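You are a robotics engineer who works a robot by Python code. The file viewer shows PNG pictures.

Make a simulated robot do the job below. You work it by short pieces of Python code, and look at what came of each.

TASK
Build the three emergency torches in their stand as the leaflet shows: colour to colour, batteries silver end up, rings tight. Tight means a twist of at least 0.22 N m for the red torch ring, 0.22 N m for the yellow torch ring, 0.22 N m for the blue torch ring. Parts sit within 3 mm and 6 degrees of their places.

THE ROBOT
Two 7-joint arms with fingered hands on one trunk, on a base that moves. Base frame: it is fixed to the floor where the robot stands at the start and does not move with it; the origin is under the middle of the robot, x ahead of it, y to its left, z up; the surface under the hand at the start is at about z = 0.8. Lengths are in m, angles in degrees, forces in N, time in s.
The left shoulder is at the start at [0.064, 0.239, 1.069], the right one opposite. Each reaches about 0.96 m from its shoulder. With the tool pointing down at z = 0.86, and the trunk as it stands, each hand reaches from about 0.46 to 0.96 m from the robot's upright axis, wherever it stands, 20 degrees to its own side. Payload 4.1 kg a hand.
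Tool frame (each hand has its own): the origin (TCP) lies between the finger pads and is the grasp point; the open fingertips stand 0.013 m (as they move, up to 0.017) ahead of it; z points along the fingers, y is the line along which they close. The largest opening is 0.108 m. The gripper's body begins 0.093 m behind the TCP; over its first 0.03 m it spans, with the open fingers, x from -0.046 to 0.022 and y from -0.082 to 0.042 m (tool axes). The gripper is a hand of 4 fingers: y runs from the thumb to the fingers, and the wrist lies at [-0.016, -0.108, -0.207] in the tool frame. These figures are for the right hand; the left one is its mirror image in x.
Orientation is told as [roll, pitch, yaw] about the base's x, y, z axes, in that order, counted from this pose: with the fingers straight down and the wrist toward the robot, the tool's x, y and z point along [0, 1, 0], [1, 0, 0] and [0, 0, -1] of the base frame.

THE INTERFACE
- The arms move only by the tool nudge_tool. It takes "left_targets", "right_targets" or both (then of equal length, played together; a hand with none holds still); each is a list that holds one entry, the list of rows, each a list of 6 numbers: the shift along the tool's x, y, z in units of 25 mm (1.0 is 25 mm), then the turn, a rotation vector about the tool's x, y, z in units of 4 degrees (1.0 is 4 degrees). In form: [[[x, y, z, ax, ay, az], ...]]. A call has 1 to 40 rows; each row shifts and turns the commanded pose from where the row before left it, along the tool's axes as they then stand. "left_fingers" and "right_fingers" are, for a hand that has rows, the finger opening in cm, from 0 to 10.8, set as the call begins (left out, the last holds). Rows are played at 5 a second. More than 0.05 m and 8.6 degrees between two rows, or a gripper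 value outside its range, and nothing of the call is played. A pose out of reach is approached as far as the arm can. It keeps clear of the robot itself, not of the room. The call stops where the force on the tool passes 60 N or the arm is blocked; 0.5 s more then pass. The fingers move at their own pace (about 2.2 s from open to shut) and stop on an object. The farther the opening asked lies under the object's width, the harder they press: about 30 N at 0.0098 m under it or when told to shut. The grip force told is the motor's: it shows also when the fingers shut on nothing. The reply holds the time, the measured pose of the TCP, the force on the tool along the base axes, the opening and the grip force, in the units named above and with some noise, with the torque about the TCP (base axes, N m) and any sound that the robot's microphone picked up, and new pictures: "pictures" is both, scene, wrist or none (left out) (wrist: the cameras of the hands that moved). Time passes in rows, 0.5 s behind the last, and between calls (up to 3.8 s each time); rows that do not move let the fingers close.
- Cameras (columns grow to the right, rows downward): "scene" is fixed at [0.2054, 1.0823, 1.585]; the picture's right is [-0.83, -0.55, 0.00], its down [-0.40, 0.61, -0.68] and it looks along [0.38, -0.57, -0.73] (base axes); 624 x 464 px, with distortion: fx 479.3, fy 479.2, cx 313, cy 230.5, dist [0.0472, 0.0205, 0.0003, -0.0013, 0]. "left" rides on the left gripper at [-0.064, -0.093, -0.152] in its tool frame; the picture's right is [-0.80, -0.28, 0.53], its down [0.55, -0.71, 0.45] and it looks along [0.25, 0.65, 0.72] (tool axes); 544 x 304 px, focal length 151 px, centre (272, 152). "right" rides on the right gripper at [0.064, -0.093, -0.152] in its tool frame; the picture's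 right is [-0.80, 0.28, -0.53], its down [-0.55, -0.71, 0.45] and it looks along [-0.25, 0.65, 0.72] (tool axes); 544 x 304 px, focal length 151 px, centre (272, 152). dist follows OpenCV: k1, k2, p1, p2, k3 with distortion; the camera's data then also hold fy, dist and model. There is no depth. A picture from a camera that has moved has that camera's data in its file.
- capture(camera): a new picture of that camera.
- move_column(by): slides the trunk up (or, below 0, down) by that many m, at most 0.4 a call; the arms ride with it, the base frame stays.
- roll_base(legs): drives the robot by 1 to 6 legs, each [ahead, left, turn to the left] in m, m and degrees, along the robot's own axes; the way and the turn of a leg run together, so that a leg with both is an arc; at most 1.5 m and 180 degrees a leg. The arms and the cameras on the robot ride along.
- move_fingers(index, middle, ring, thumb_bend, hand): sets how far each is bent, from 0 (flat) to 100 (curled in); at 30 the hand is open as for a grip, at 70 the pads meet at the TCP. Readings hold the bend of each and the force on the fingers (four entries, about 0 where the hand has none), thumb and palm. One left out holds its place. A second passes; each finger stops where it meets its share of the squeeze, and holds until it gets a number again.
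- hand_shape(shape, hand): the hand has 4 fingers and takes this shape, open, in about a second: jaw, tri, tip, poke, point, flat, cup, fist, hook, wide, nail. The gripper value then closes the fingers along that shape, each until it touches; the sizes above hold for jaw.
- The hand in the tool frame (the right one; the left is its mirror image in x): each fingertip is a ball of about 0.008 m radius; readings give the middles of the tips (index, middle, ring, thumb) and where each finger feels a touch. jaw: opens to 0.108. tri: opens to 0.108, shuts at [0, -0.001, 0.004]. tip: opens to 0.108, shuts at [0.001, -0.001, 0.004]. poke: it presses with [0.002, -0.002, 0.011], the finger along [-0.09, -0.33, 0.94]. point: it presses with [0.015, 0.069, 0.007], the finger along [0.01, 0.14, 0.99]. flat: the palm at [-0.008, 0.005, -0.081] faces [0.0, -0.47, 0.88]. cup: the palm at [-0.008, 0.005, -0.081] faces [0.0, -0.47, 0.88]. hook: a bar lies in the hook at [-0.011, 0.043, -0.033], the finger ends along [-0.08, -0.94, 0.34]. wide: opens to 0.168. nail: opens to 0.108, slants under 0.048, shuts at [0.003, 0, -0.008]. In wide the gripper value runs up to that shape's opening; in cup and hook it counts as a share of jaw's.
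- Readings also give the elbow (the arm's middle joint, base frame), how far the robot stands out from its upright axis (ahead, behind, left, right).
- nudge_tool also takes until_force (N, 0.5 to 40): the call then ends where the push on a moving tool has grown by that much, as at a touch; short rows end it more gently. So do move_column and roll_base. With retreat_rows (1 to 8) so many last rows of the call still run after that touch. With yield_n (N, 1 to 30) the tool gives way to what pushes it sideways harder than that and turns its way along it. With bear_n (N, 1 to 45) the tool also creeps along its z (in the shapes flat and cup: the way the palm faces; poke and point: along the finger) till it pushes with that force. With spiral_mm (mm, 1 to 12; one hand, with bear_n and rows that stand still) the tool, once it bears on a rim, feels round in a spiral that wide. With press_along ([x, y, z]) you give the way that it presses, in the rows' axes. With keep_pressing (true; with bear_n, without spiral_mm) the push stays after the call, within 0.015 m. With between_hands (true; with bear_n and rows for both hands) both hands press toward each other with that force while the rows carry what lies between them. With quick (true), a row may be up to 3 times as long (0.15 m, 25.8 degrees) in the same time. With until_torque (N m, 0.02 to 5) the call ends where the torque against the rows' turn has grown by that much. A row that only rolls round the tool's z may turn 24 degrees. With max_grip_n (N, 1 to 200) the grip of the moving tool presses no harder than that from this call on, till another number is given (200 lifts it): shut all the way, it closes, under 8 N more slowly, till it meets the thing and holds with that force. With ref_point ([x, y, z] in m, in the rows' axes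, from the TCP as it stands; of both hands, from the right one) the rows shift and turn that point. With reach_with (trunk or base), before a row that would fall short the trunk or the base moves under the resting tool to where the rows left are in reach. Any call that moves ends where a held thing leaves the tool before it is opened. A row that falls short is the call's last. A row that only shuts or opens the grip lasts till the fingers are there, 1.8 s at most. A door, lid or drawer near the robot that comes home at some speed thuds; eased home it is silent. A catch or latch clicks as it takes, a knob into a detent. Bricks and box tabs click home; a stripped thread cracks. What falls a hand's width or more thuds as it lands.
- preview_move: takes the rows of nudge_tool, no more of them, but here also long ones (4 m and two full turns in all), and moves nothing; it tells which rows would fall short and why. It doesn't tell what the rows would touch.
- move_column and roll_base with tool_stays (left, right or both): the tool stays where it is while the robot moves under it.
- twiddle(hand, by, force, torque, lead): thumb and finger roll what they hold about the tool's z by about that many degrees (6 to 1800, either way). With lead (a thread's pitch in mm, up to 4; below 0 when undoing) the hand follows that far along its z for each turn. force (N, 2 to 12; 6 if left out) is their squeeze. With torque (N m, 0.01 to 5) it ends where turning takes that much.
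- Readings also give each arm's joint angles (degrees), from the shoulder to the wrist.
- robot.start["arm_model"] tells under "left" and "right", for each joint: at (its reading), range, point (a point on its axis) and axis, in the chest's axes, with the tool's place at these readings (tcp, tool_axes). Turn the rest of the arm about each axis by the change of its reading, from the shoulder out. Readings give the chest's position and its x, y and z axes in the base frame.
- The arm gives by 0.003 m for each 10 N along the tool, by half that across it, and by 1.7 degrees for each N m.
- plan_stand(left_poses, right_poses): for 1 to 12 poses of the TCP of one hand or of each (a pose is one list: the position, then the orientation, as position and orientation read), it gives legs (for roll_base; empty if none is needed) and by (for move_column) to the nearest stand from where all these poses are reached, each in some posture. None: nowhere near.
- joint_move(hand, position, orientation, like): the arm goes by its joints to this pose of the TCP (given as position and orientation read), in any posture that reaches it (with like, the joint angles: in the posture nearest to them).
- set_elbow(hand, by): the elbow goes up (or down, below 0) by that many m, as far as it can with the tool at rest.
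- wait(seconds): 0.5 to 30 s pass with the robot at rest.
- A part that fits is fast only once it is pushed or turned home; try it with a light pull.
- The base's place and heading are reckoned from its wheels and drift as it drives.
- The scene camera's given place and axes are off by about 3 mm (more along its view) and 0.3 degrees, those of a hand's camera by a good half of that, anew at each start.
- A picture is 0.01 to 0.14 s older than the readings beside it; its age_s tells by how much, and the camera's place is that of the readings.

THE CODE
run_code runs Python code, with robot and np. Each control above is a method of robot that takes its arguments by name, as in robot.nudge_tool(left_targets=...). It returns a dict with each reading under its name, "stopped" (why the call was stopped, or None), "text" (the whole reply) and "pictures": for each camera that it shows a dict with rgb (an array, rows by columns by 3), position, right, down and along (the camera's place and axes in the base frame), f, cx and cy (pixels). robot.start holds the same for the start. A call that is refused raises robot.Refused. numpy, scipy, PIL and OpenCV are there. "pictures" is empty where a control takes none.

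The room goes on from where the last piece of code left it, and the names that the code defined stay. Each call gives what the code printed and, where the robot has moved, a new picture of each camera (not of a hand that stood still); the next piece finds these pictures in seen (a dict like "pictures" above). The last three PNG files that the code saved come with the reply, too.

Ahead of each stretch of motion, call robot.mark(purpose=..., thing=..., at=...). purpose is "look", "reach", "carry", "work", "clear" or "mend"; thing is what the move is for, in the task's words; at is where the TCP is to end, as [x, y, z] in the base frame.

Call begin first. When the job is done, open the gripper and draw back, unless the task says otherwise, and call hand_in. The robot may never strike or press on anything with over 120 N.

Request:
begin()

```text
The code runs in /workdir/runs/start0.
time: 0.0
left_position: [0.4178, 0.5286, 1.0624]
left_orientation: [0.0, 0.1, -0.1]
left_force: [0.4, 0.5, -0.4]
left_wrist_torque: [0.0, -0.02, 0.02]
left_grip_width: 0.1077
left_gripper_force: 0.0
left_shape: jaw
left_bend: [30.0, 30.0, 30.0, 30.0]
left_finger forces: [0.0, 0.0, 0.0, 0.0, 0.1, 0.0]
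left_fingertips: [[-0.0094, 0.0614, 0.0037], [0.0097, 0.0626, 0.004], [0.0275, 0.0624, -0.0007], [0.0071, -0.0605, 0.0023]]
left_joint angles: [-16.5, 85.1, 55.0, 127.2, 91.7, -91.6, 29.8]
left_elbow: [0.0451, 0.6227, 1.0645]
right_position: [0.6393, 0.0762, 1.0274]
right_orientation: [-0.2, 0.1, 0.1]
right_force: [-0.1, 0.4, -0.4]
right_wrist_torque: [-0.01, -0.04, -0.02]
right_grip_width: 0.1076
right_gripper_force: 0.0
right_shape: jaw
right_bend: [30.0, 30.0, 30.0, 30.0]
right_finger forces: [0.0, 0.0, 0.0, 0.0, 0.0, 0.1]
right_fingertips: [[0.0092, 0.0611, 0.004], [-0.0099, 0.0619, 0.0035], [-0.0277, 0.0624, 0.0003], [-0.0071, -0.0605, 0.0018]]
right_joint angles: [99.9, 30.1, -62.2, 81.7, -114.2, 92.4, -110.5]
right_elbow: [0.4653, -0.2613, 1.1853]
trunk travel left (down, up): [-0.575, 0.365]
robot x, y, heading: [-0.002, 0.0026, 0.2]
stands out: [0.721, 0.289, 0.694, 0.332]
chest position: [0.0029, 0.002, 1.0675]
chest axes: [[1.0, 0.0, -0.0033], [0.0, 1.0, -0.0022], [0.0033, 0.0022, 1.0]]
at 0 s; pictures: scene, right, left
```

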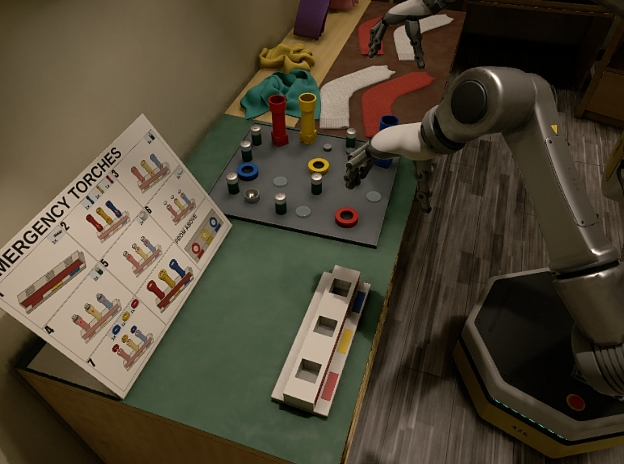

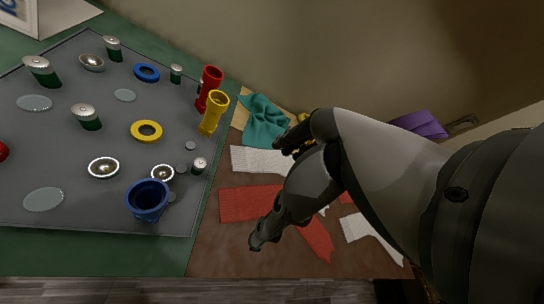

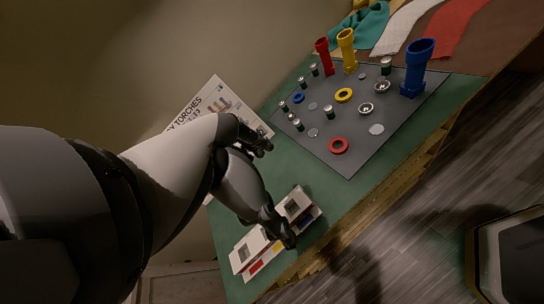

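```python
from PIL import Image
import cv2, json
S=robot.start
print(S.keys())
for k,v in S['pictures'].items():
    print(k,{a:(b if a!='rgb' else b.shape) for a,b in v.items()})
print(json.dumps(S['arm_model'],default=str))
def save(img,name,box=None,s=3):
    im=Image.fromarray(np.asarray(img).astype(np.uint8))
    if box: im=im.crop(box)
    im=im.resize((int(im.width*s),int(im.height*s)),Image.LANCZOS)
    im.save(name)
sc=S['pictures']['scene']['rgb']
save(sc,'a.png',(0,105,240,405),4.5)
save(sc,'b.png',(200,80,420,260),5)
save(sc,'c.png',(250,250,390,430),5)
```

```text
dict_keys(['stopped', 'text', 'time', 'left_position', 'left_orientation', 'left_force', 'left_wrist_torque', 'left_grip_width', 'left_gripper_force', 'left_shape', 'left_bend', 'left_finger forces', 'left_fingertips', 'left_joint angles', 'left_elbow', 'right_position', 'right_orientation', 'right_force', 'right_wrist_torque', 'right_grip_width', 'right_gripper_force', 'right_shape', 'right_bend', 'right_finger forces', 'right_fingertips', 'right_joint angles', 'right_elbow', 'trunk travel left (down, up)', 'robot x, y, heading', 'stands out', 'chest position', 'chest axes', 'pictures', 'arm_model'])
scene {'position': array([0.2054, 1.0823, 1.585 ]), 'right': array([-0.8336, -0.5524,  0.    ]), 'down': array([-0.4034,  0.6087, -0.6832]), 'along': array([ 0.3774, -0.5695, -0.7302]), 'f': 479.3, 'cx': 313.0, 'cy': 230.5, 'fy': 479.2, 'dist': array([ 0.0472,  0.0205,  0.0003, -0.0013,  0.    ]), 'model': 'radial', 'age_s': 0.106, 'rgb': (464, 624, 3)}
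right {'position': array([0.5482, 0.1413, 1.1786]), 'right': array([ 0.2842, -0.7965,  0.5337]), 'down': array([-0.7071, -0.5501, -0.4444]), 'along': array([ 0.6475, -0.2511, -0.7195]), 'f': 151.1, 'cx': 272.0, 'cy': 152.0, 'age_s': 0.046, 'rgb': (304, 544, 3)}
left {'position': array([0.3262, 0.4658, 1.2148]), 'right': array([-0.2839, -0.7987, -0.5306]), 'down': array([-0.7056,  0.5487, -0.4483]), 'along': array([ 0.6492,  0.2472, -0.7194]), 'f': 151.1, 'cx': 272.0, 'cy': 152.0, 'age_s': 0.026, 'rgb': (304, 544, 3)}
{"left": {"at": [-16.51, 85.05, 55.01, 127.25, 91.71, -91.62, 29.83], "range": [[-66.0, 170.0], [-23.0, 147.0], [-147.0, 147.0], [2.0, 144.0], [-164.0, 164.0], [-115.0, 115.0], [-172.0, 172.0]], "point": [[0.0665, 0.1633, 0.0009], [0.0603, 0.2366, 0.0019], [0.048, 0.3505, -0.0061], [0.0435, 0.6203, -0.0048], [0.1264, 0.5949, 0.0633], [0.3031, 0.5392, 0.2058], [0.3365, 0.5394, 0.162]], "axis": [[0.001, -0.9547, -0.2977], [0.9596, 0.0846, -0.2682], [0.1069, -0.9918, 0.0696], [0.6369, 0.0146, -0.7708], [-0.6724, 0.4995, -0.5462], [-0.3959, -0.8663, -0.3047], [-0.6061, -0.0028, 0.7954]], "slides": [false, false, false, false, false, false, false], "tcp": [0.4125, 0.5238, -0.0007], "tool_axes": [[0.0003, 1.0, 0.0038], [1.0, -0.0003, 0.0054], [0.0054, 0.0038, -1.0]]}, "right": {"at": [99.86, 30.12, -62.23, 81.66, -114.23, 92.45, -110.51], "range": [[-66.0, 170.0], [-23.0, 147.0], [-147.0, 147.0], [2.0, 144.0], [-164.0, 164.0], [-115.0, 115.0], [-172.0, 172.0]], "point": [[0.0665, -0.1681, 0.0001], [0.0878, -0.2342, 0.0244], [0.198, -0.2531, 0.0506], [0.4588, -0.2668, 0.1187], [0.5149, -0.1776, 0.1512], [0.5231, 0.0552, 0.1703], [0.5564, 0.0554, 0.1265]], "axis": [[-0.001, -0.956, 0.2934], [0.1743, -0.289, -0.9413], [0.9595, -0.165, 0.2284], [-0.2574, -0.1835, 0.9487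], [0.2526, 0.9349, 0.2494], [-0.7449, 0.3524, -0.5665], [0.6062, 0.0027, -0.7953]], "slides": [false, false, false, false, false, false, false], "tcp": [0.6324, 0.0721, -0.036], "tool_axes": [[0.0, 1.0, 0.0034], [1.0, 0.0, 0.0055], [0.0055, 0.0034, -1.0]]}}
at 0 s; pictures: a.png, b.png, c.png
```

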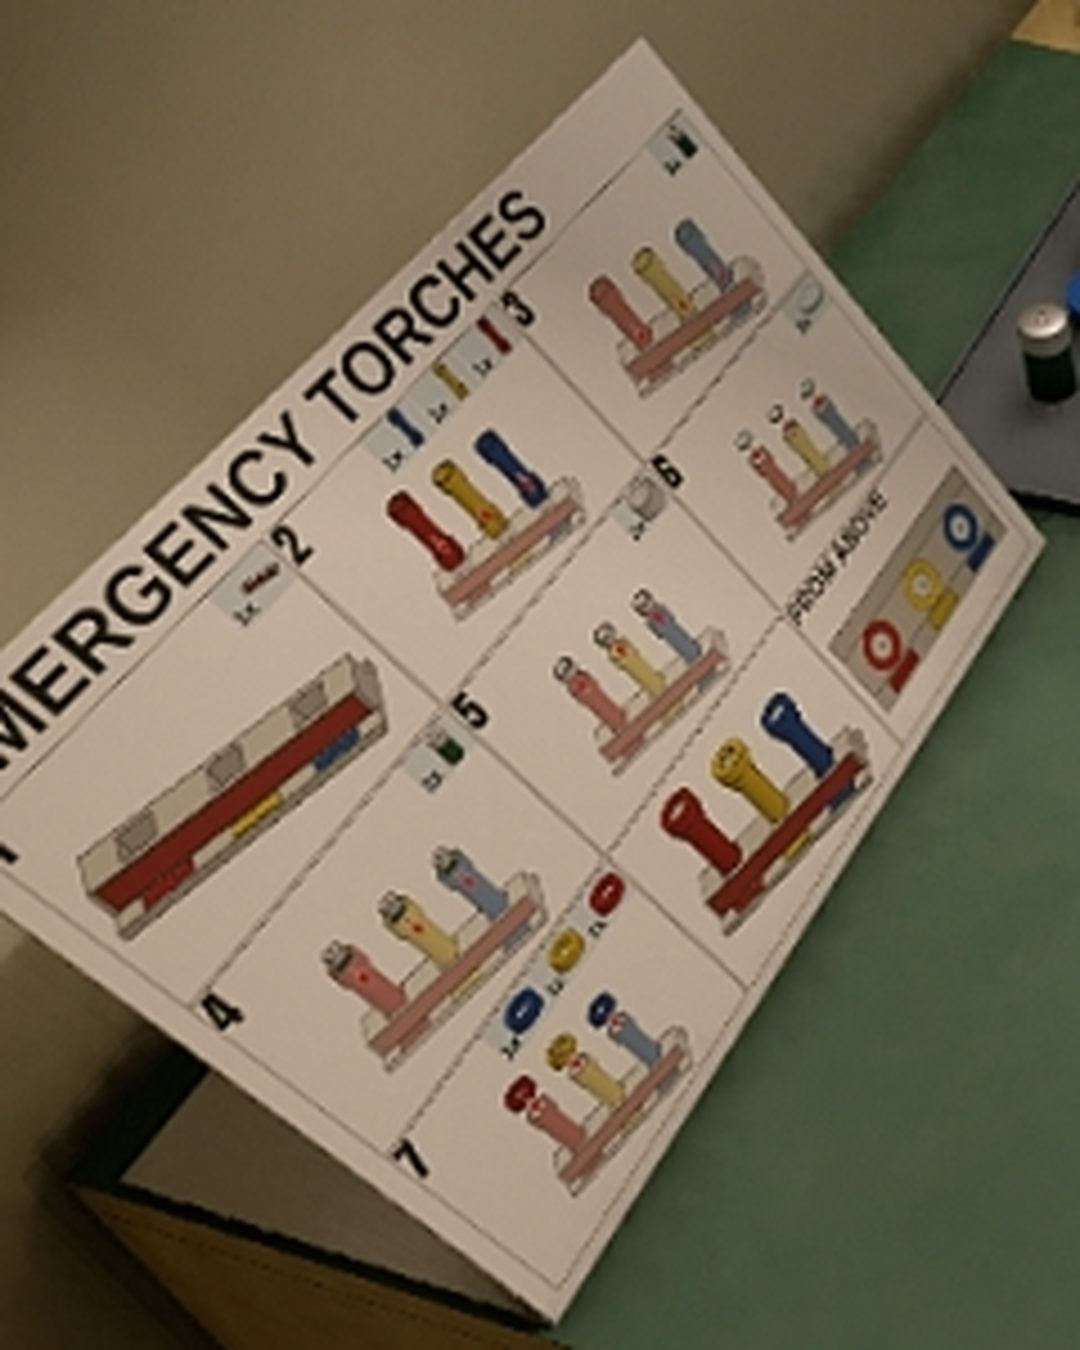

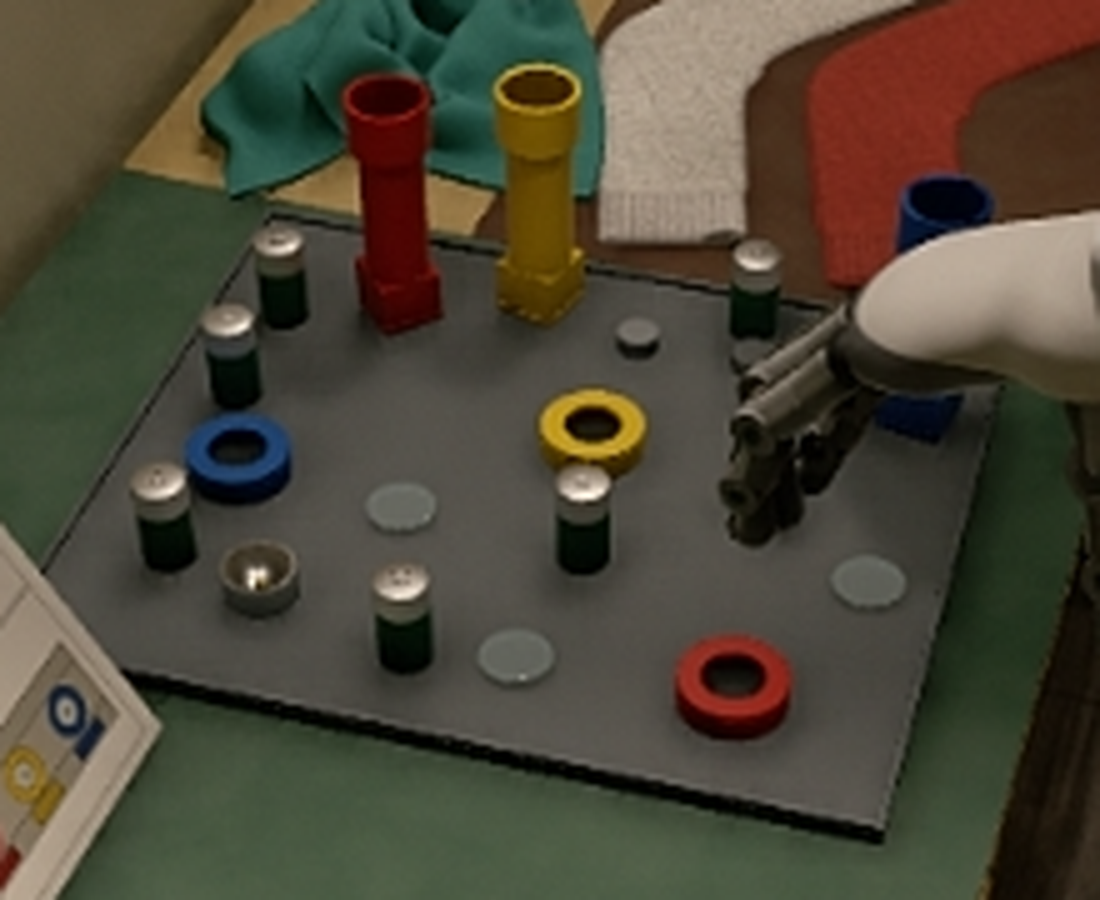

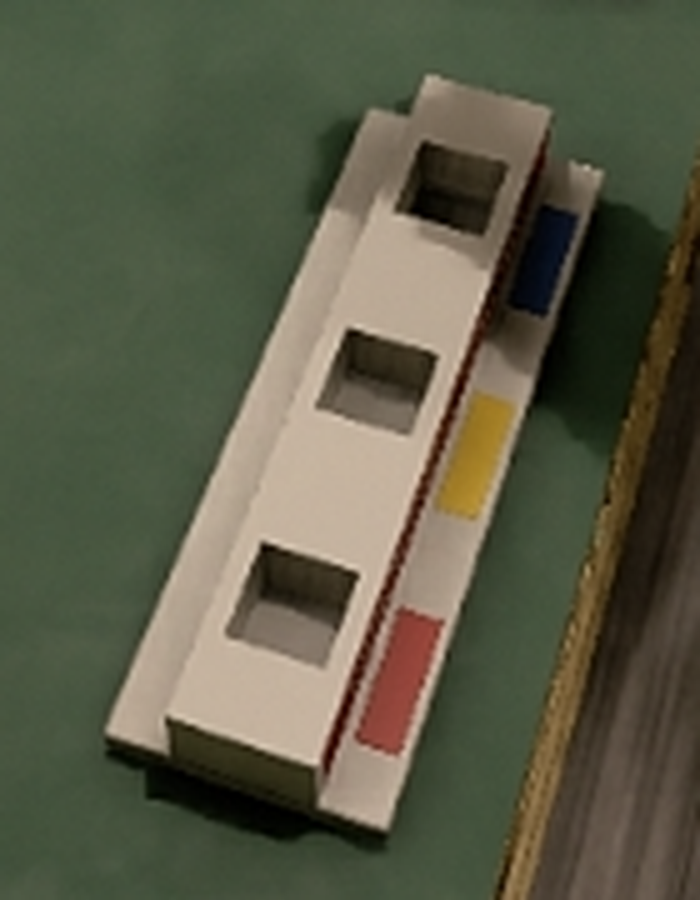

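```python
def avg(cam,n=8):
    ims=[];
    for i in range(n):
        r=robot.capture(camera=cam)
        p=r['pictures'][cam]
        ims.append(p['rgb'].astype(np.float32))
    p=dict(p); p['rgb']=np.mean(ims,0)
    return p
r=robot.capture(camera='scene'); print(r.keys()); print(r['text'][:500])
P0={c:avg(c,8) for c in ['scene','left','right']}
sc=P0['scene']['rgb']
src=np.float32([[-75,305],[142.5,113.5],[232,225],[123.5,399.5]])
# bottom-left (123.5,399.5) ; bottom right (232,225); top right (142.5,113.5)
src=np.float32([[-28,268],[142.5,113.5],[232,225],[123.5,399.5]])
dst=np.float32([[0,0],[1400,0],[1400,1100],[0,1100]])
H=cv2.getPerspectiveTransform(src,dst)
w=cv2.warpPerspective(sc,H,(1400,1100),flags=cv2.INTER_CUBIC)
Image.fromarray(np.clip(w*1.3,0,255).astype(np.uint8)).save('a.png')
save(np.clip(P0['right']['rgb']*1.3,0,255),'b.png',(0,20,260,260),5)
save(np.clip(P0['left']['rgb']*1.3,0,255),'c.png',(220,15,470,290),4.5)
```

```text
dict_keys(['stopped', 'text', 'taken', 'pictures'])
taken
at 0 s; pictures: a.png, b.png, c.png
```

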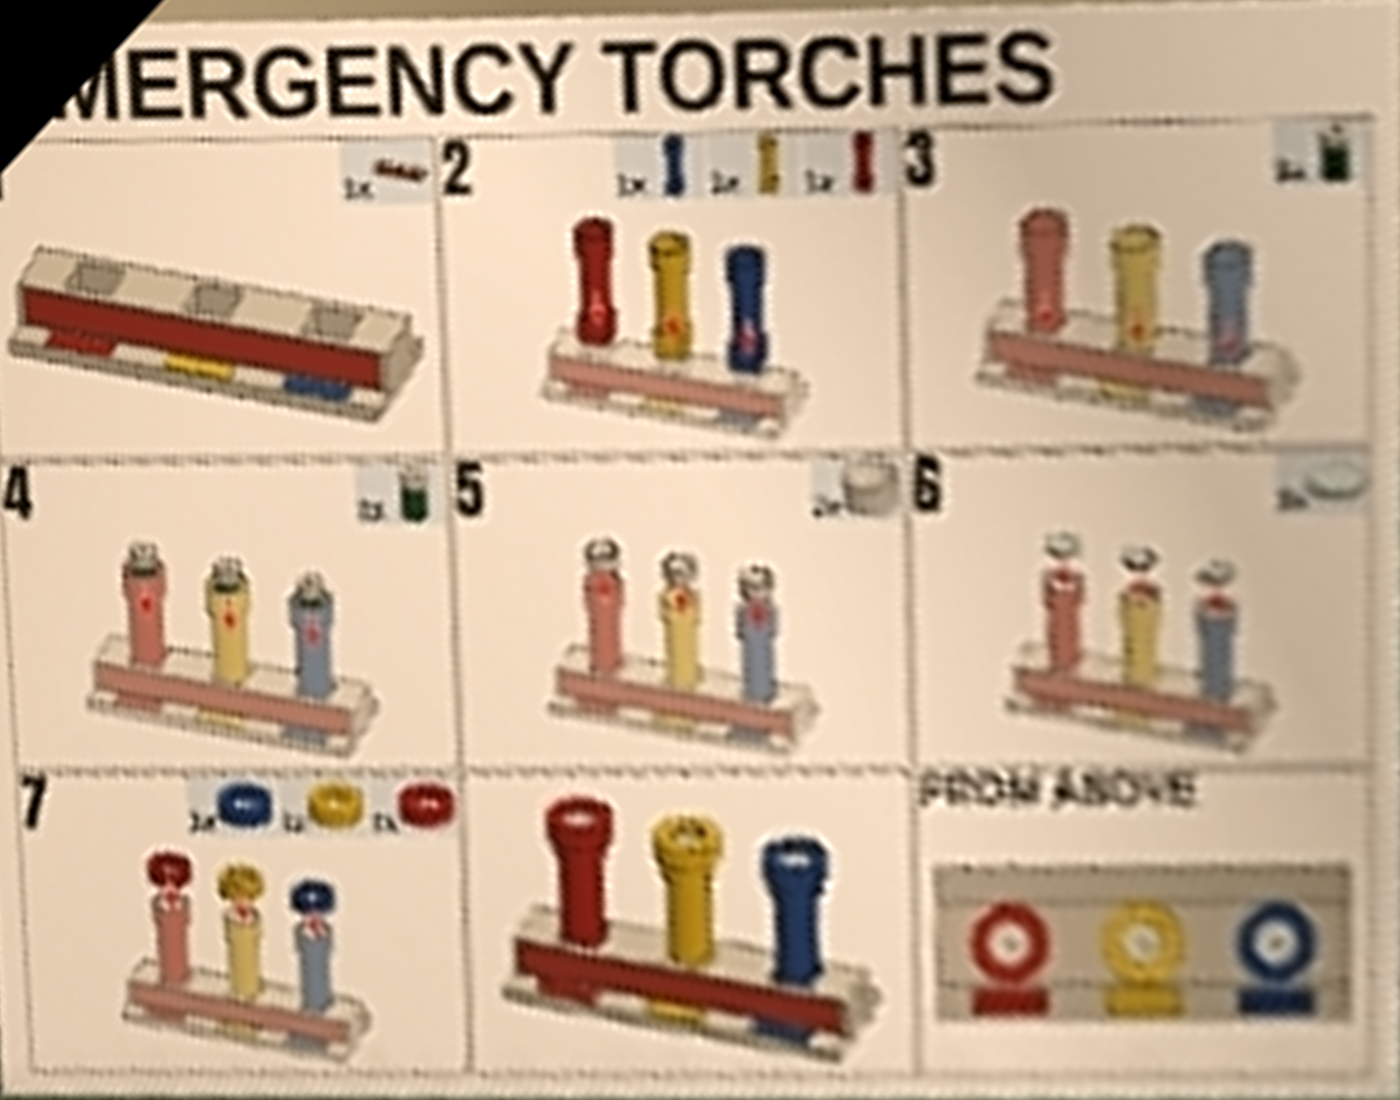

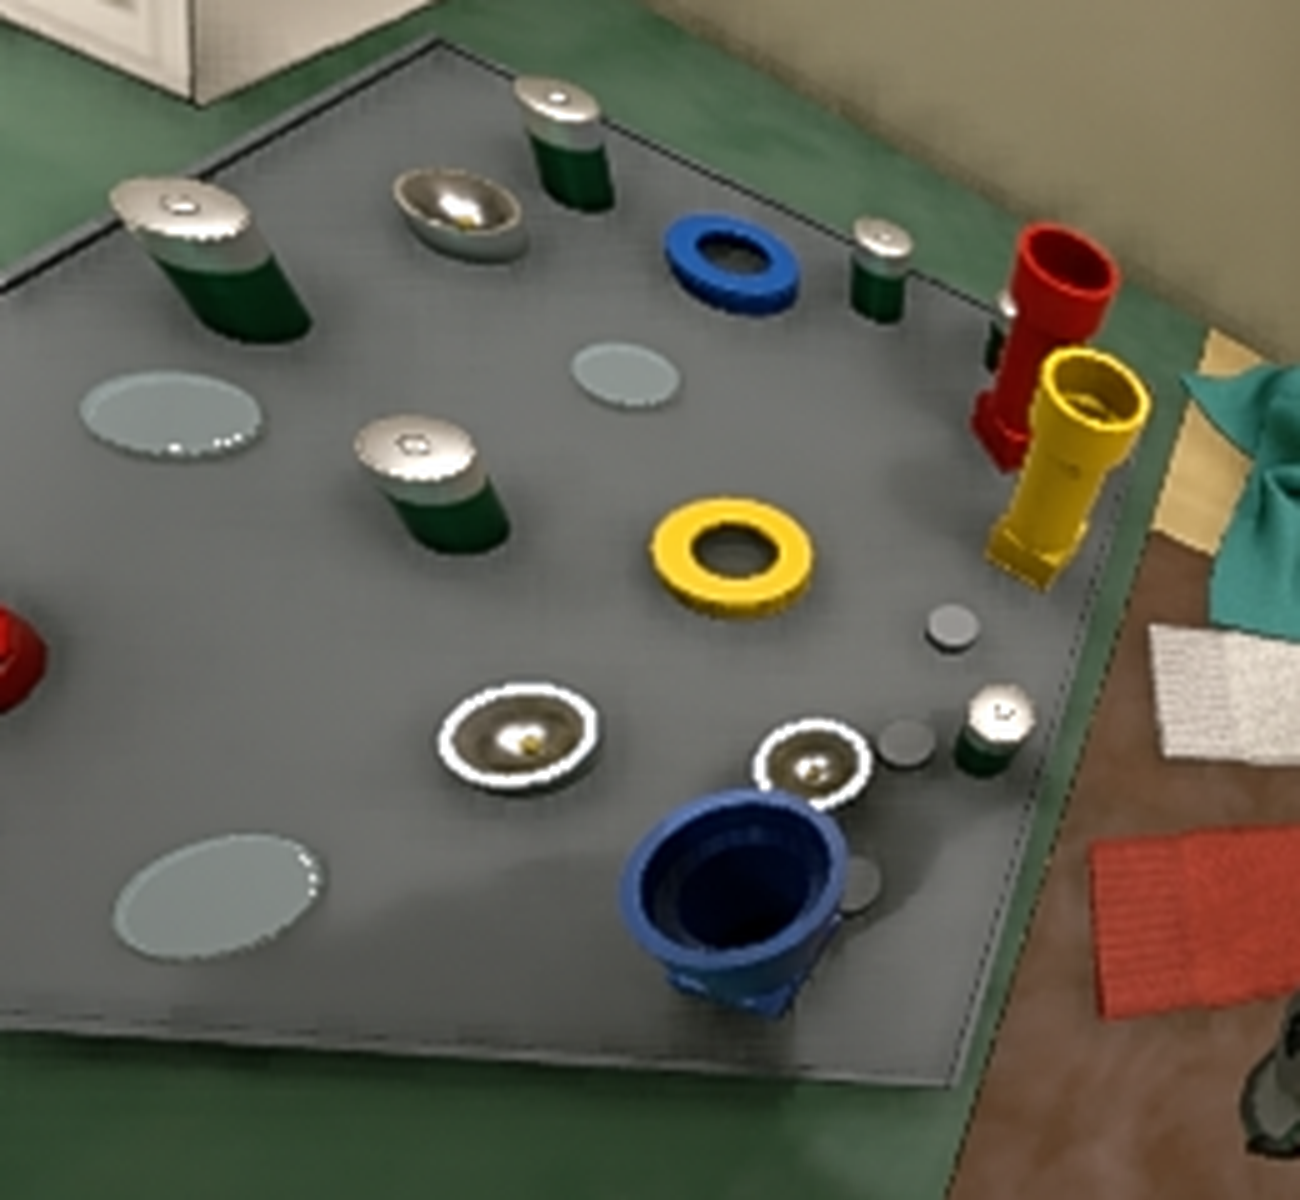

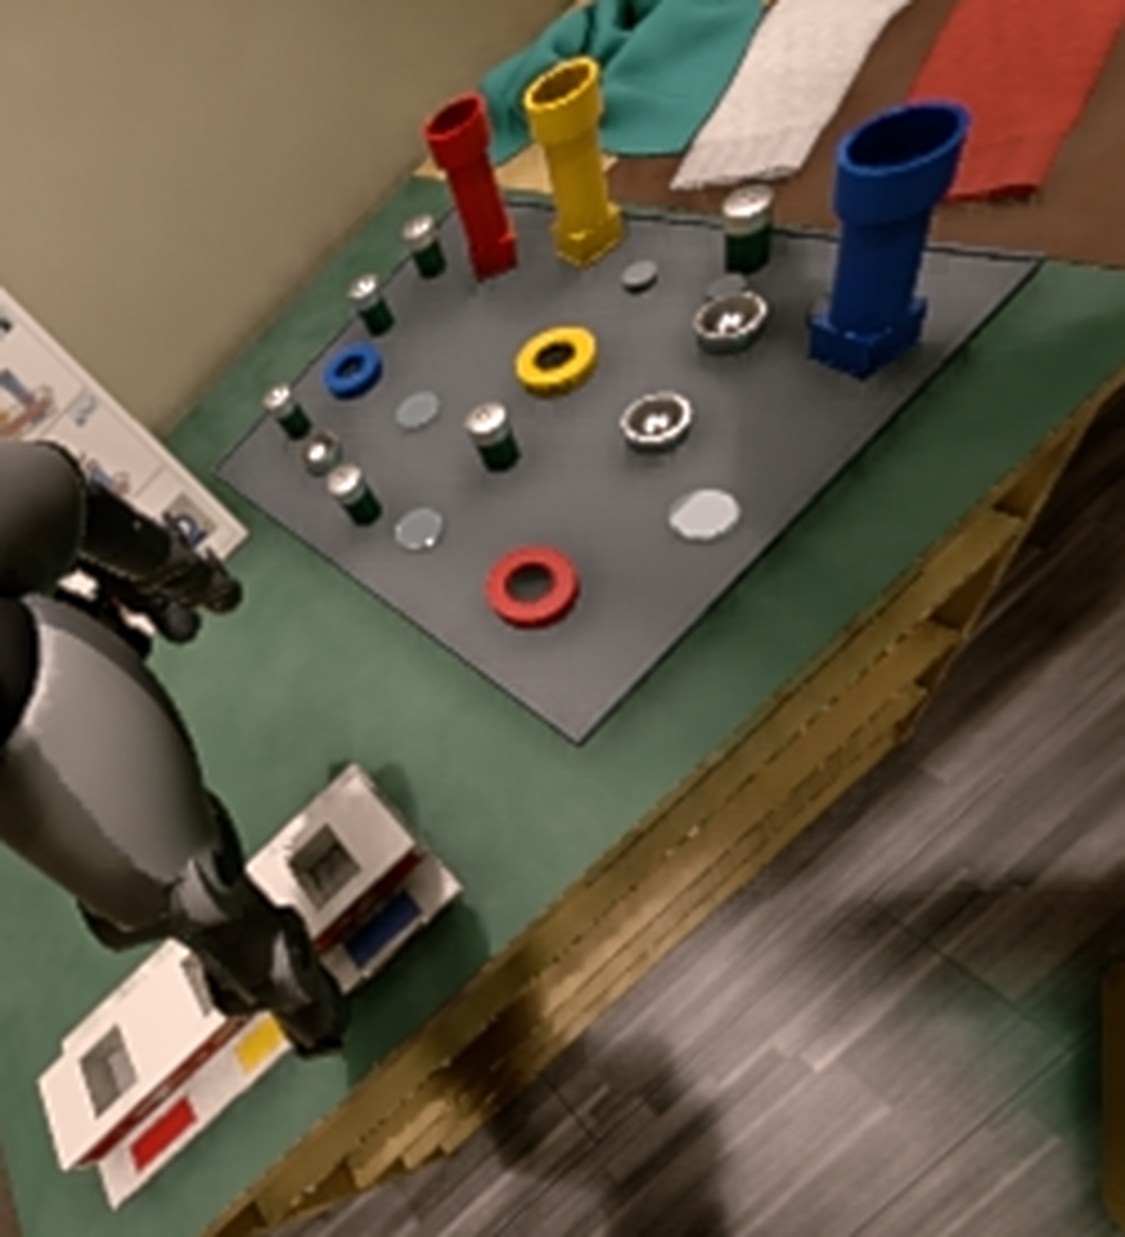

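```python
from scipy.spatial.transform import Rotation as Rot
from scipy.optimize import least_squares
np.set_printoptions(precision=4,suppress=True,linewidth=160)
def camR(p):
    M=np.array([p['right'],p['down'],p['along']],float)
    u,s,vt=np.linalg.svd(M); return u@vt
def proj(p,X):
    X=np.atleast_2d(X); c=(X-np.array(p['position']))@camR(p).T
    x=c[:,0]/c[:,2]; y=c[:,1]/c[:,2]
    if 'dist' in p:
        k1,k2,p1,p2,k3=p['dist']; r2=x*x+y*y; k=1+k1*r2+k2*r2*r2+k3*r2**3
        x,y=x*k+2*p1*x*y+p2*(r2+2*x*x), y*k+p1*(r2+2*y*y)+2*p2*x*y
    return np.stack([p['f']*x+p['cx'],p.get('fy',p['f'])*y+p['cy']],1)
def ray(p,uv):
    x=(uv[0]-p['cx'])/p['f']; y=(uv[1]-p['cy'])/p.get('fy',p['f'])
    if 'dist' in p:
        k1,k2,p1,p2,k3=p['dist']; x0,y0=x,y
        for i in range(20):
            r2=x*x+y*y; k=1+k1*r2+k2*r2*r2+k3*r2**3
            x,y=(x0-2*p1*x*y-p2*(r2+2*x*x))/k,(y0-p1*(r2+2*y*y)-2*p2*x*y)/k
    d=camR(p).T@np.array([x,y,1.]); return np.array(p['position'],float),d/np.linalg.norm(d)
def onz(p,uv,z):
    o,d=ray(p,uv); return o+d*(z-o[2])/d[2]
def tri(obs):
    A=np.zeros((3,3));b=np.zeros(3)
    for p,uv in obs:
        o,d=ray(p,uv); M=np.eye(3)-np.outer(d,d); A+=M;b+=M@o
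    X=np.linalg.solve(A,b)
    return X,[np.round(proj(p,X)[0]-np.array(uv),1).tolist() for p,uv in obs]
# crop coords -> pixel index coords (pixel centre = integer)
def cs(u,v): return (200+u/5-.5,80+v/5-.5)
def cr(u,v): return (0+u/5-.5,20+v/5-.5)
def cl(u,v): return (220+u/4.5-.5,15+v/4.5-.5)
pts={
'redtop':[(387,97),(1067,260),(456,117)],
'yeltop':[(538,87),(1095,388),(563,85)],
'blutop':[(946,200),(735,877),(902,140)],
'b1':[(279,243),None,(420,231)],
'b2':[(229,322),(882,238),(365,291)],
'b3':[(160,483),(557,98),(278,399)],
'b4':[(401,582),(180,205),(345,481)],
'b5':[(582,484),(414,446),(487,419)],
'b6':[(756,257),(1002,712),(748,203)],
'ringB':[(238,447),(733,256),(352,367)],
'ringY':[(593,425),(733,550),(556,355)],
'ringR':[(733,676),None,(532,582)],
'refl1':[(259,568),(458,205),(320,450)],
'refl2':[None,(519,735),(656,417)],
'refl3':[None,(813,764),(731,316)],
'lens1':[(401,507),(626,375),(417,410)],
'lens2':[(516,657),(171,413),(418,528)],
'lens3':[(869,581),(219,897),(705,514)],
'disc1':[(637,331),(952,626),(639,272)],
'matNL':[(883,828),None,(578,742)],
'matFL':[None,(438,38),(215,470)],
'matNR':[None,(950,1085),(1045,260)],
}
T0={}
for k,(a,b,c) in pts.items():
    obs=[]
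    if a: obs.append((P0['scene'],cs(*a)))
    if b: obs.append((P0['right'],cr(*b)))
    if c: obs.append((P0['left'],cl(*c)))
    X,e=tri(obs); T0[k]=X; print(k,X,e)
```

```text
redtop [0.8567 0.2611 0.942 ] [[-0.3, 0.2], [-0.5, 1.0], [-0.2, -0.8]]
yeltop [0.7995 0.2138 0.9419] [[-0.4, 0.5], [-0.6, 1.0], [-0.1, -1.2]]
blutop [0.5866 0.1884 0.9402] [[-0.4, 0.9], [-0.5, 0.4], [0.8, -1.5]]
b1 [0.9029 0.2985 0.8582] [[0.1, 0.9], [-0.1, -0.7]]
b2 [0.8856 0.3637 0.8578] [[-0.6, 0.3], [-0.9, 1.1], [-0.1, -1.0]]
b3 [0.8353 0.4768 0.8584] [[-0.8, -0.1], [-1.1, 1.3], [-0.1, -0.8]]
b4 [0.7018 0.4696 0.8589] [[-0.6, -0.0], [-1.1, 1.5], [-0.3, -0.6]]
b5 [0.6707 0.37   0.8587] [[-0.5, 0.2], [-1.0, 1.2], [-0.2, -0.7]]
b6 [0.6951 0.1711 0.8575] [[-0.8, 0.4], [-0.6, 0.7], [0.5, -1.0]]
ringB [0.8462 0.4095 0.828 ] [[-0.4, 0.1], [-0.5, 0.4], [0.0, -0.4]]
ringY [0.711  0.2988 0.8282] [[-0.6, -0.0], [-0.6, 0.6], [0.1, -0.3]]
ringR [0.5613 0.4117 0.8289] [[0.0, 0.0], [-0.0, -0.0]]
refl1 [0.7822 0.4728 0.8283] [[-0.2, 0.2], [-0.5, 0.9], [-0.2, -0.5]]
refl2 [0.616  0.2926 0.8274] [[-0.0, 0.1], [-0.0, -0.0]]
refl3 [0.652  0.2177 0.8258] [[-0.0, 0.4], [-0.3, -0.1]]
lens1 [0.763  0.3904 0.8159] [[-0.7, -0.0], [-0.8, 0.3], [0.3, -0.4]]
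lens2 [0.6577 0.4452 0.8165] [[-0.7, -0.2], [-1.1, 0.3], [0.3, -0.1]]
lens3 [0.5469 0.3122 0.8162] [[-0.5, 0.3], [-1.0, 0.4], [0.5, -0.4]]
disc1 [0.7372 0.2169 0.8223] [[-0.6, 0.3], [-0.5, 0.2], [0.5, -0.6]]
matNL [0.4665 0.4454 0.8182] [[-0.1, -0.1], [0.1, 0.1]]
matFL [0.8675 0.5674 0.8136] [[-0.0, 0.7], [-0.3, -0.2]]
matNR [0.5761 0.1045 0.8088] [[-0.0, 0.4], [-0.4, 0.0]]
at 0 s; pictures: none, as the robot has not moved
```

```python
def gam(img,g=0.7,k=1.0): return np.clip(255*(np.clip(img*k,0,255)/255)**g,0,255)
def zoom(p,box,s,name,g=0.75,draw=None,grid=0):
    img=gam(p['rgb'].astype(np.float32),g).astype(np.uint8)
    x0,y0,x1,y1=box
    M=np.float32([[s,0,-(x0-.5)*s-.5],[0,s,-(y0-.5)*s-.5]])
    im=cv2.warpAffine(img,M,(int((x1-x0)*s),int((y1-y0)*s)),flags=cv2.INTER_CUBIC)
    if grid:
        for x in range((x0//grid+1)*grid,x1,grid):
            X=int((x-x0+.5)*s-.5); cv2.line(im,(X,0),(X,8),(255,255,0),1); cv2.putText(im,str(x),(X-12,20),0,0.4,(255,255,0),1)
        for y in range((y0//grid+1)*grid,y1,grid):
            Y=int((y-y0+.5)*s-.5); cv2.line(im,(0,Y),(8,Y),(255,255,0),1); cv2.putText(im,str(y),(10,Y+4),0,0.4,(255,255,0),1)
    if draw:
        for pts3,col in draw:
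            uv=proj(p,pts3); q=((uv-[x0-.5,y0-.5])*s-.5)
            if len(q)==1: cv2.circle(im,tuple(np.round(q[0]*16).astype(int).tolist()),40,col,1,cv2.LINE_AA,4)
            else: cv2.polylines(im,[np.round(q*16).astype(np.int32)],False,col,1,cv2.LINE_AA,4)
    if name: Image.fromarray(im).save(name)
    return im
zoom(P0['scene'],(262,258,378,424),8,'a.png',grid=10)
zoom(P0['left'],(222,178,330,290),10,'b.png',grid=10)
zoom(P0['right'],(115,120,225,230),10,'c.png',grid=10)
for uv in [(405,245),(350,455),(385,330)]:
    print(onz(P0['scene'],uv,0.8))
```

```text
[0.4201 0.3954 0.8   ]
[0.3005 0.8348 0.8   ]
[0.3576 0.6083 0.8   ]
at 0 s; pictures: a.png, b.png, c.png
```

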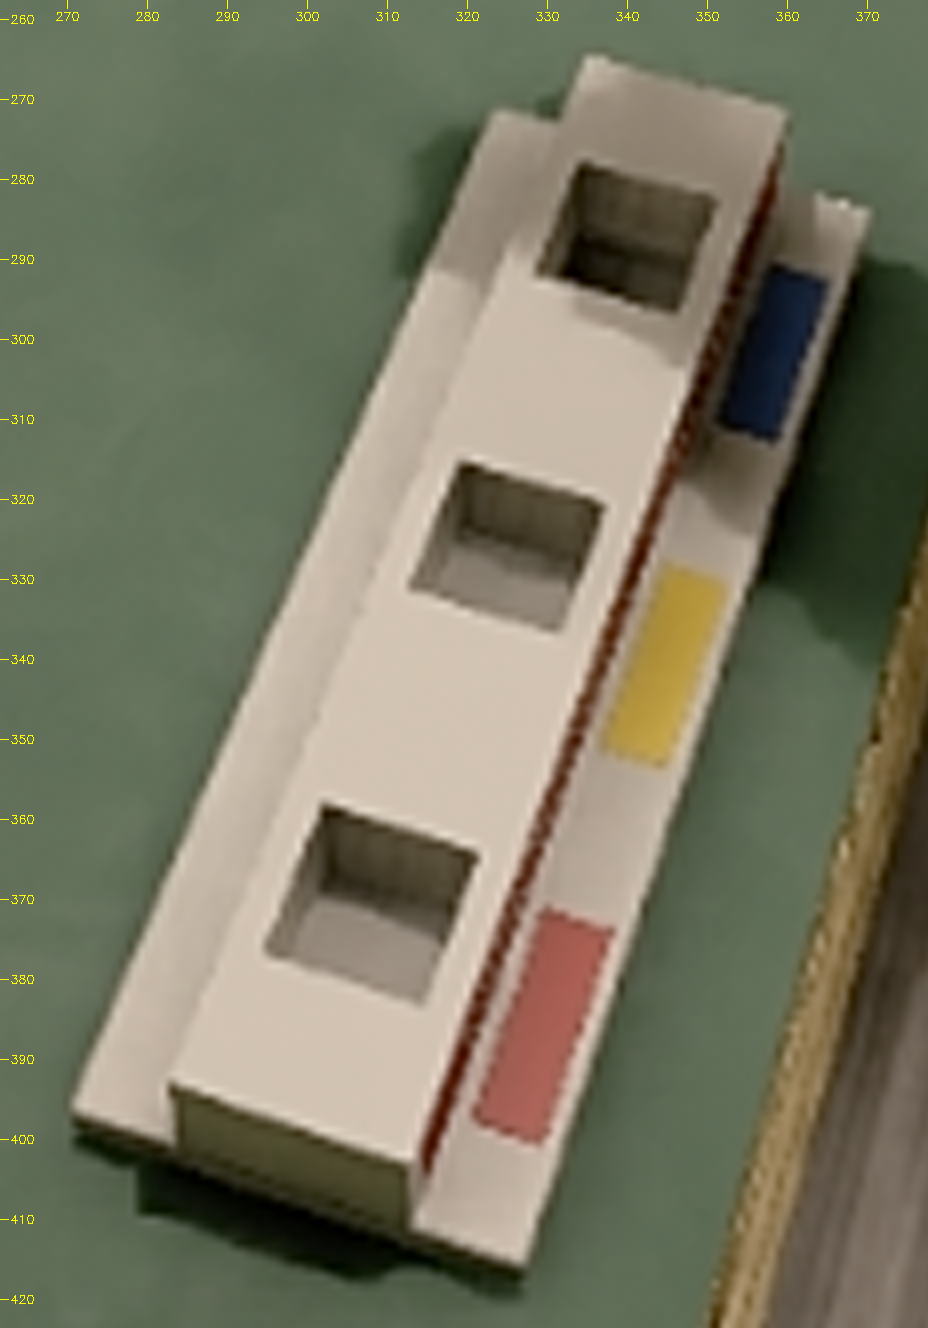

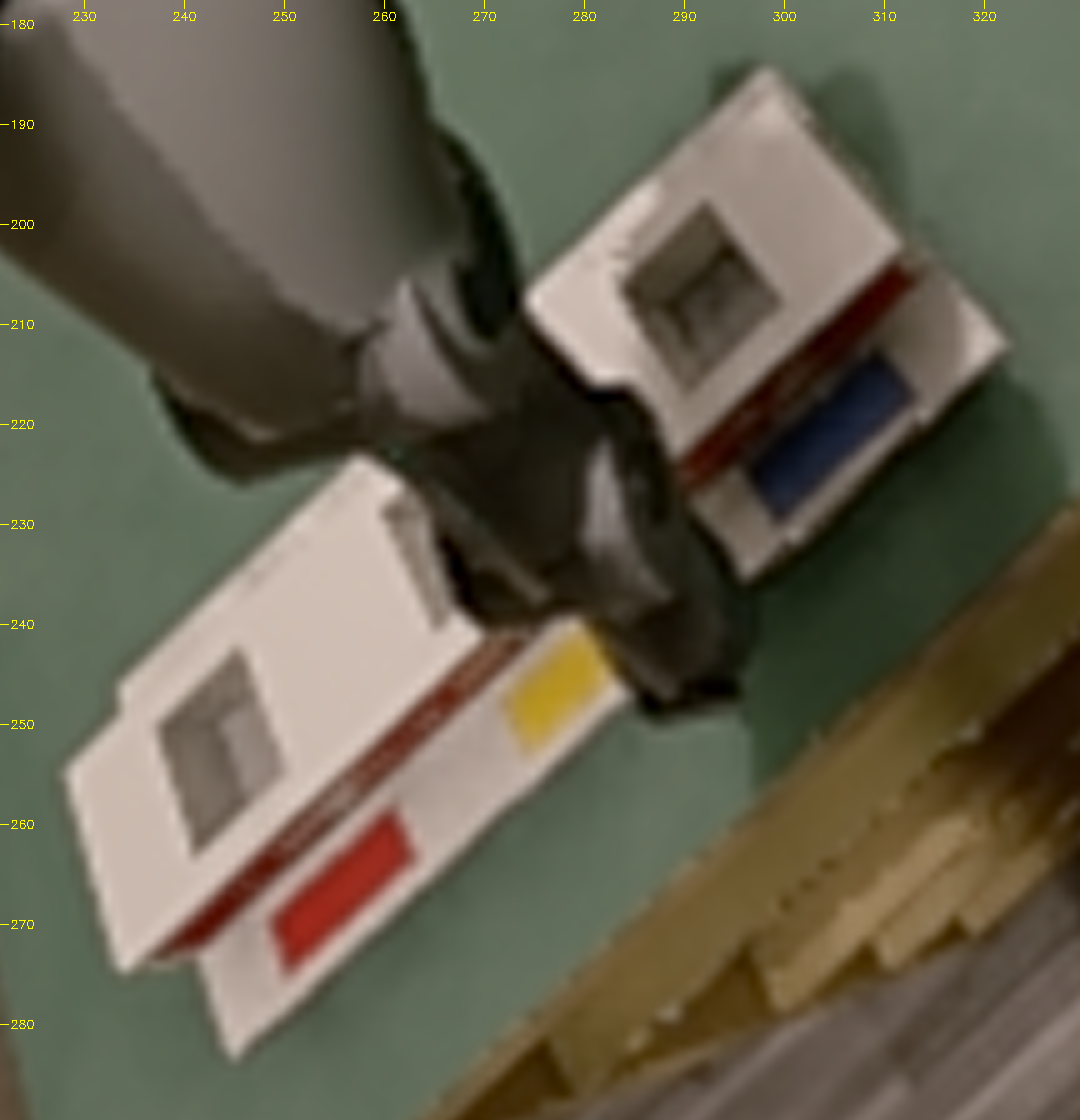

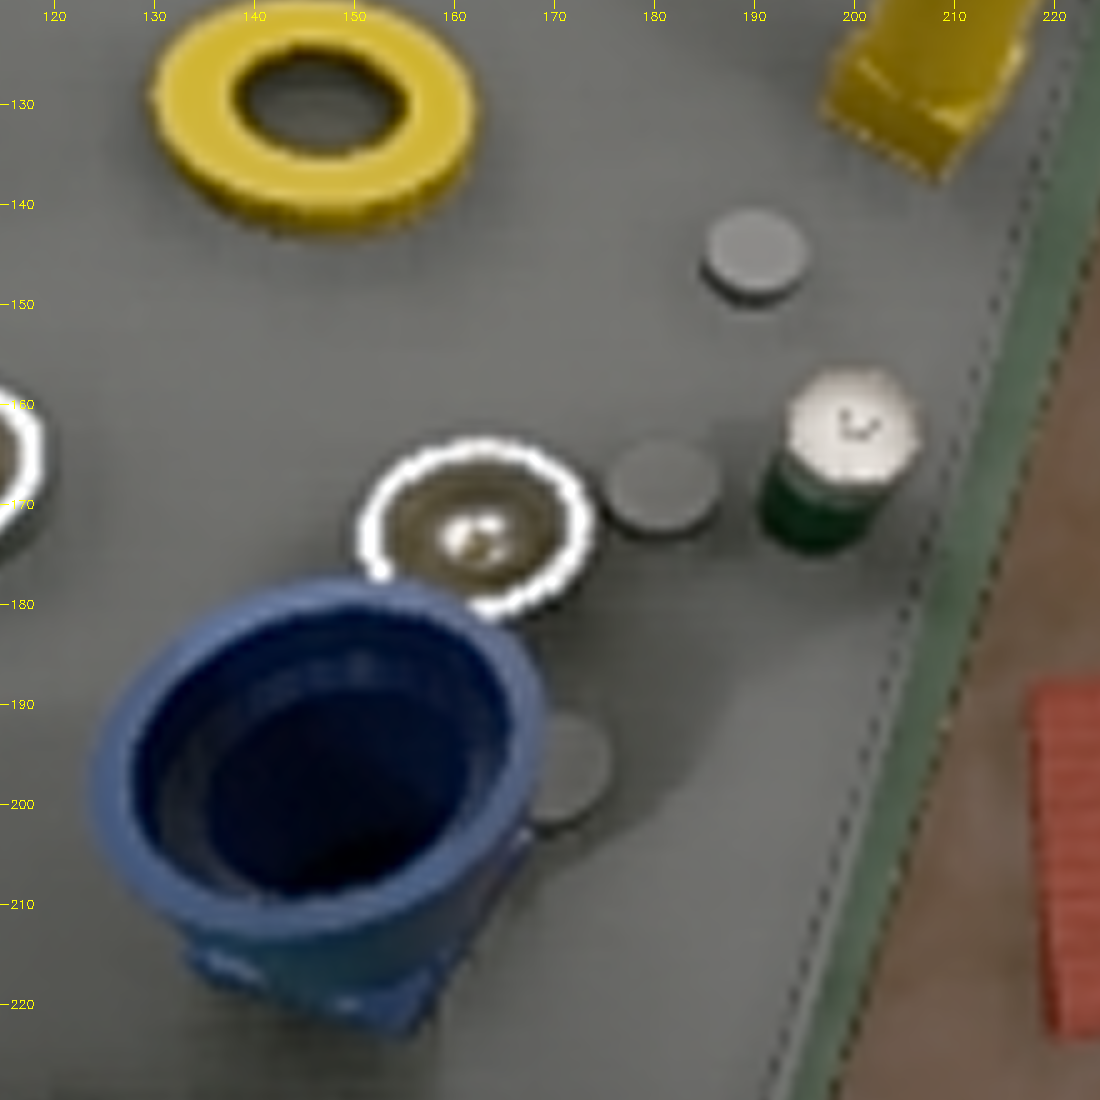

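```python
def zc(box,s): return lambda u,v:(box[0]+(u+.5)/s-.5,box[1]+(v+.5)/s-.5)
a=zc((262,258),8); b=zc((222,178),10)
cor={
'blue FR':(a(580,161),b(706,202)),'blue NR':(a(721,198),b(782,300)),'blue NL':(a(678,316),b(690,395)),'blue FL':(a(535,275),b(620,290)),
'red FR':(a(322,802),b(240,648)),'red NR':(a(481,851),b(284,772)),'red NL':(a(425,1007),b(197,858)),'red FL':(a(263,954),b(158,725)),
'top FL':(a(168,1082),b(64,772)),'top NL':(a(414,1163),b(122,974)),'top NR':(a(789,109),b(903,245)),
'plate NL':(a(525,1266),b(234,1061)),'plate NR':(a(872,209),b(1008,345)),
}
for k,(u,v) in cor.items():
    X,e=tri([(P0['scene'],u),(P0['left'],v)]); print(k,X,e)
zoom(P0['scene'],(262,88,325,152),16,'a.png',grid=10)
zoom(P0['left'],(305,20,445,105),9,'b.png',grid=10)
zoom(P0['right'],(185,58,240,142),14,'c.png',grid=10)
```

```text
blue FR [0.4843 0.5878 0.8465] [[-0.0, -0.0], [0.0, 0.0]]
blue NR [0.4513 0.5789 0.8472] [[-0.5, -0.4], [0.3, 0.5]]
blue NL [0.4431 0.6119 0.8439] [[-0.4, -0.3], [0.2, 0.4]]
blue FL [0.4763 0.6205 0.8436] [[0.0, 0.0], [-0.0, -0.0]]
red FR [0.4407 0.7611 0.8453] [[0.0, 0.0], [-0.0, -0.0]]
red NR [0.4074 0.7524 0.8463] [[-0.4, -0.3], [0.1, 0.4]]
red NL [0.399  0.7863 0.8438] [[-0.4, -0.3], [0.1, 0.4]]
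red FL [0.4329 0.7947 0.8429] [[-0.3, -0.2], [0.1, 0.2]]
top FL [0.4327 0.8281 0.8453] [[-0.3, -0.3], [0.1, 0.3]]
top NL [0.3827 0.8146 0.8448] [[-0.4, -0.2], [0.1, 0.3]]
top NR [0.4506 0.5457 0.8459] [[-0.1, -0.1], [0.1, 0.1]]
plate NL [0.3595 0.8086 0.8139] [[-0.2, -0.1], [0.0, 0.1]]
plate NR [0.4278 0.5397 0.8156] [[-0.1, -0.1], [0.1, 0.1]]
at 0 s; pictures: a.png, b.png, c.png
```

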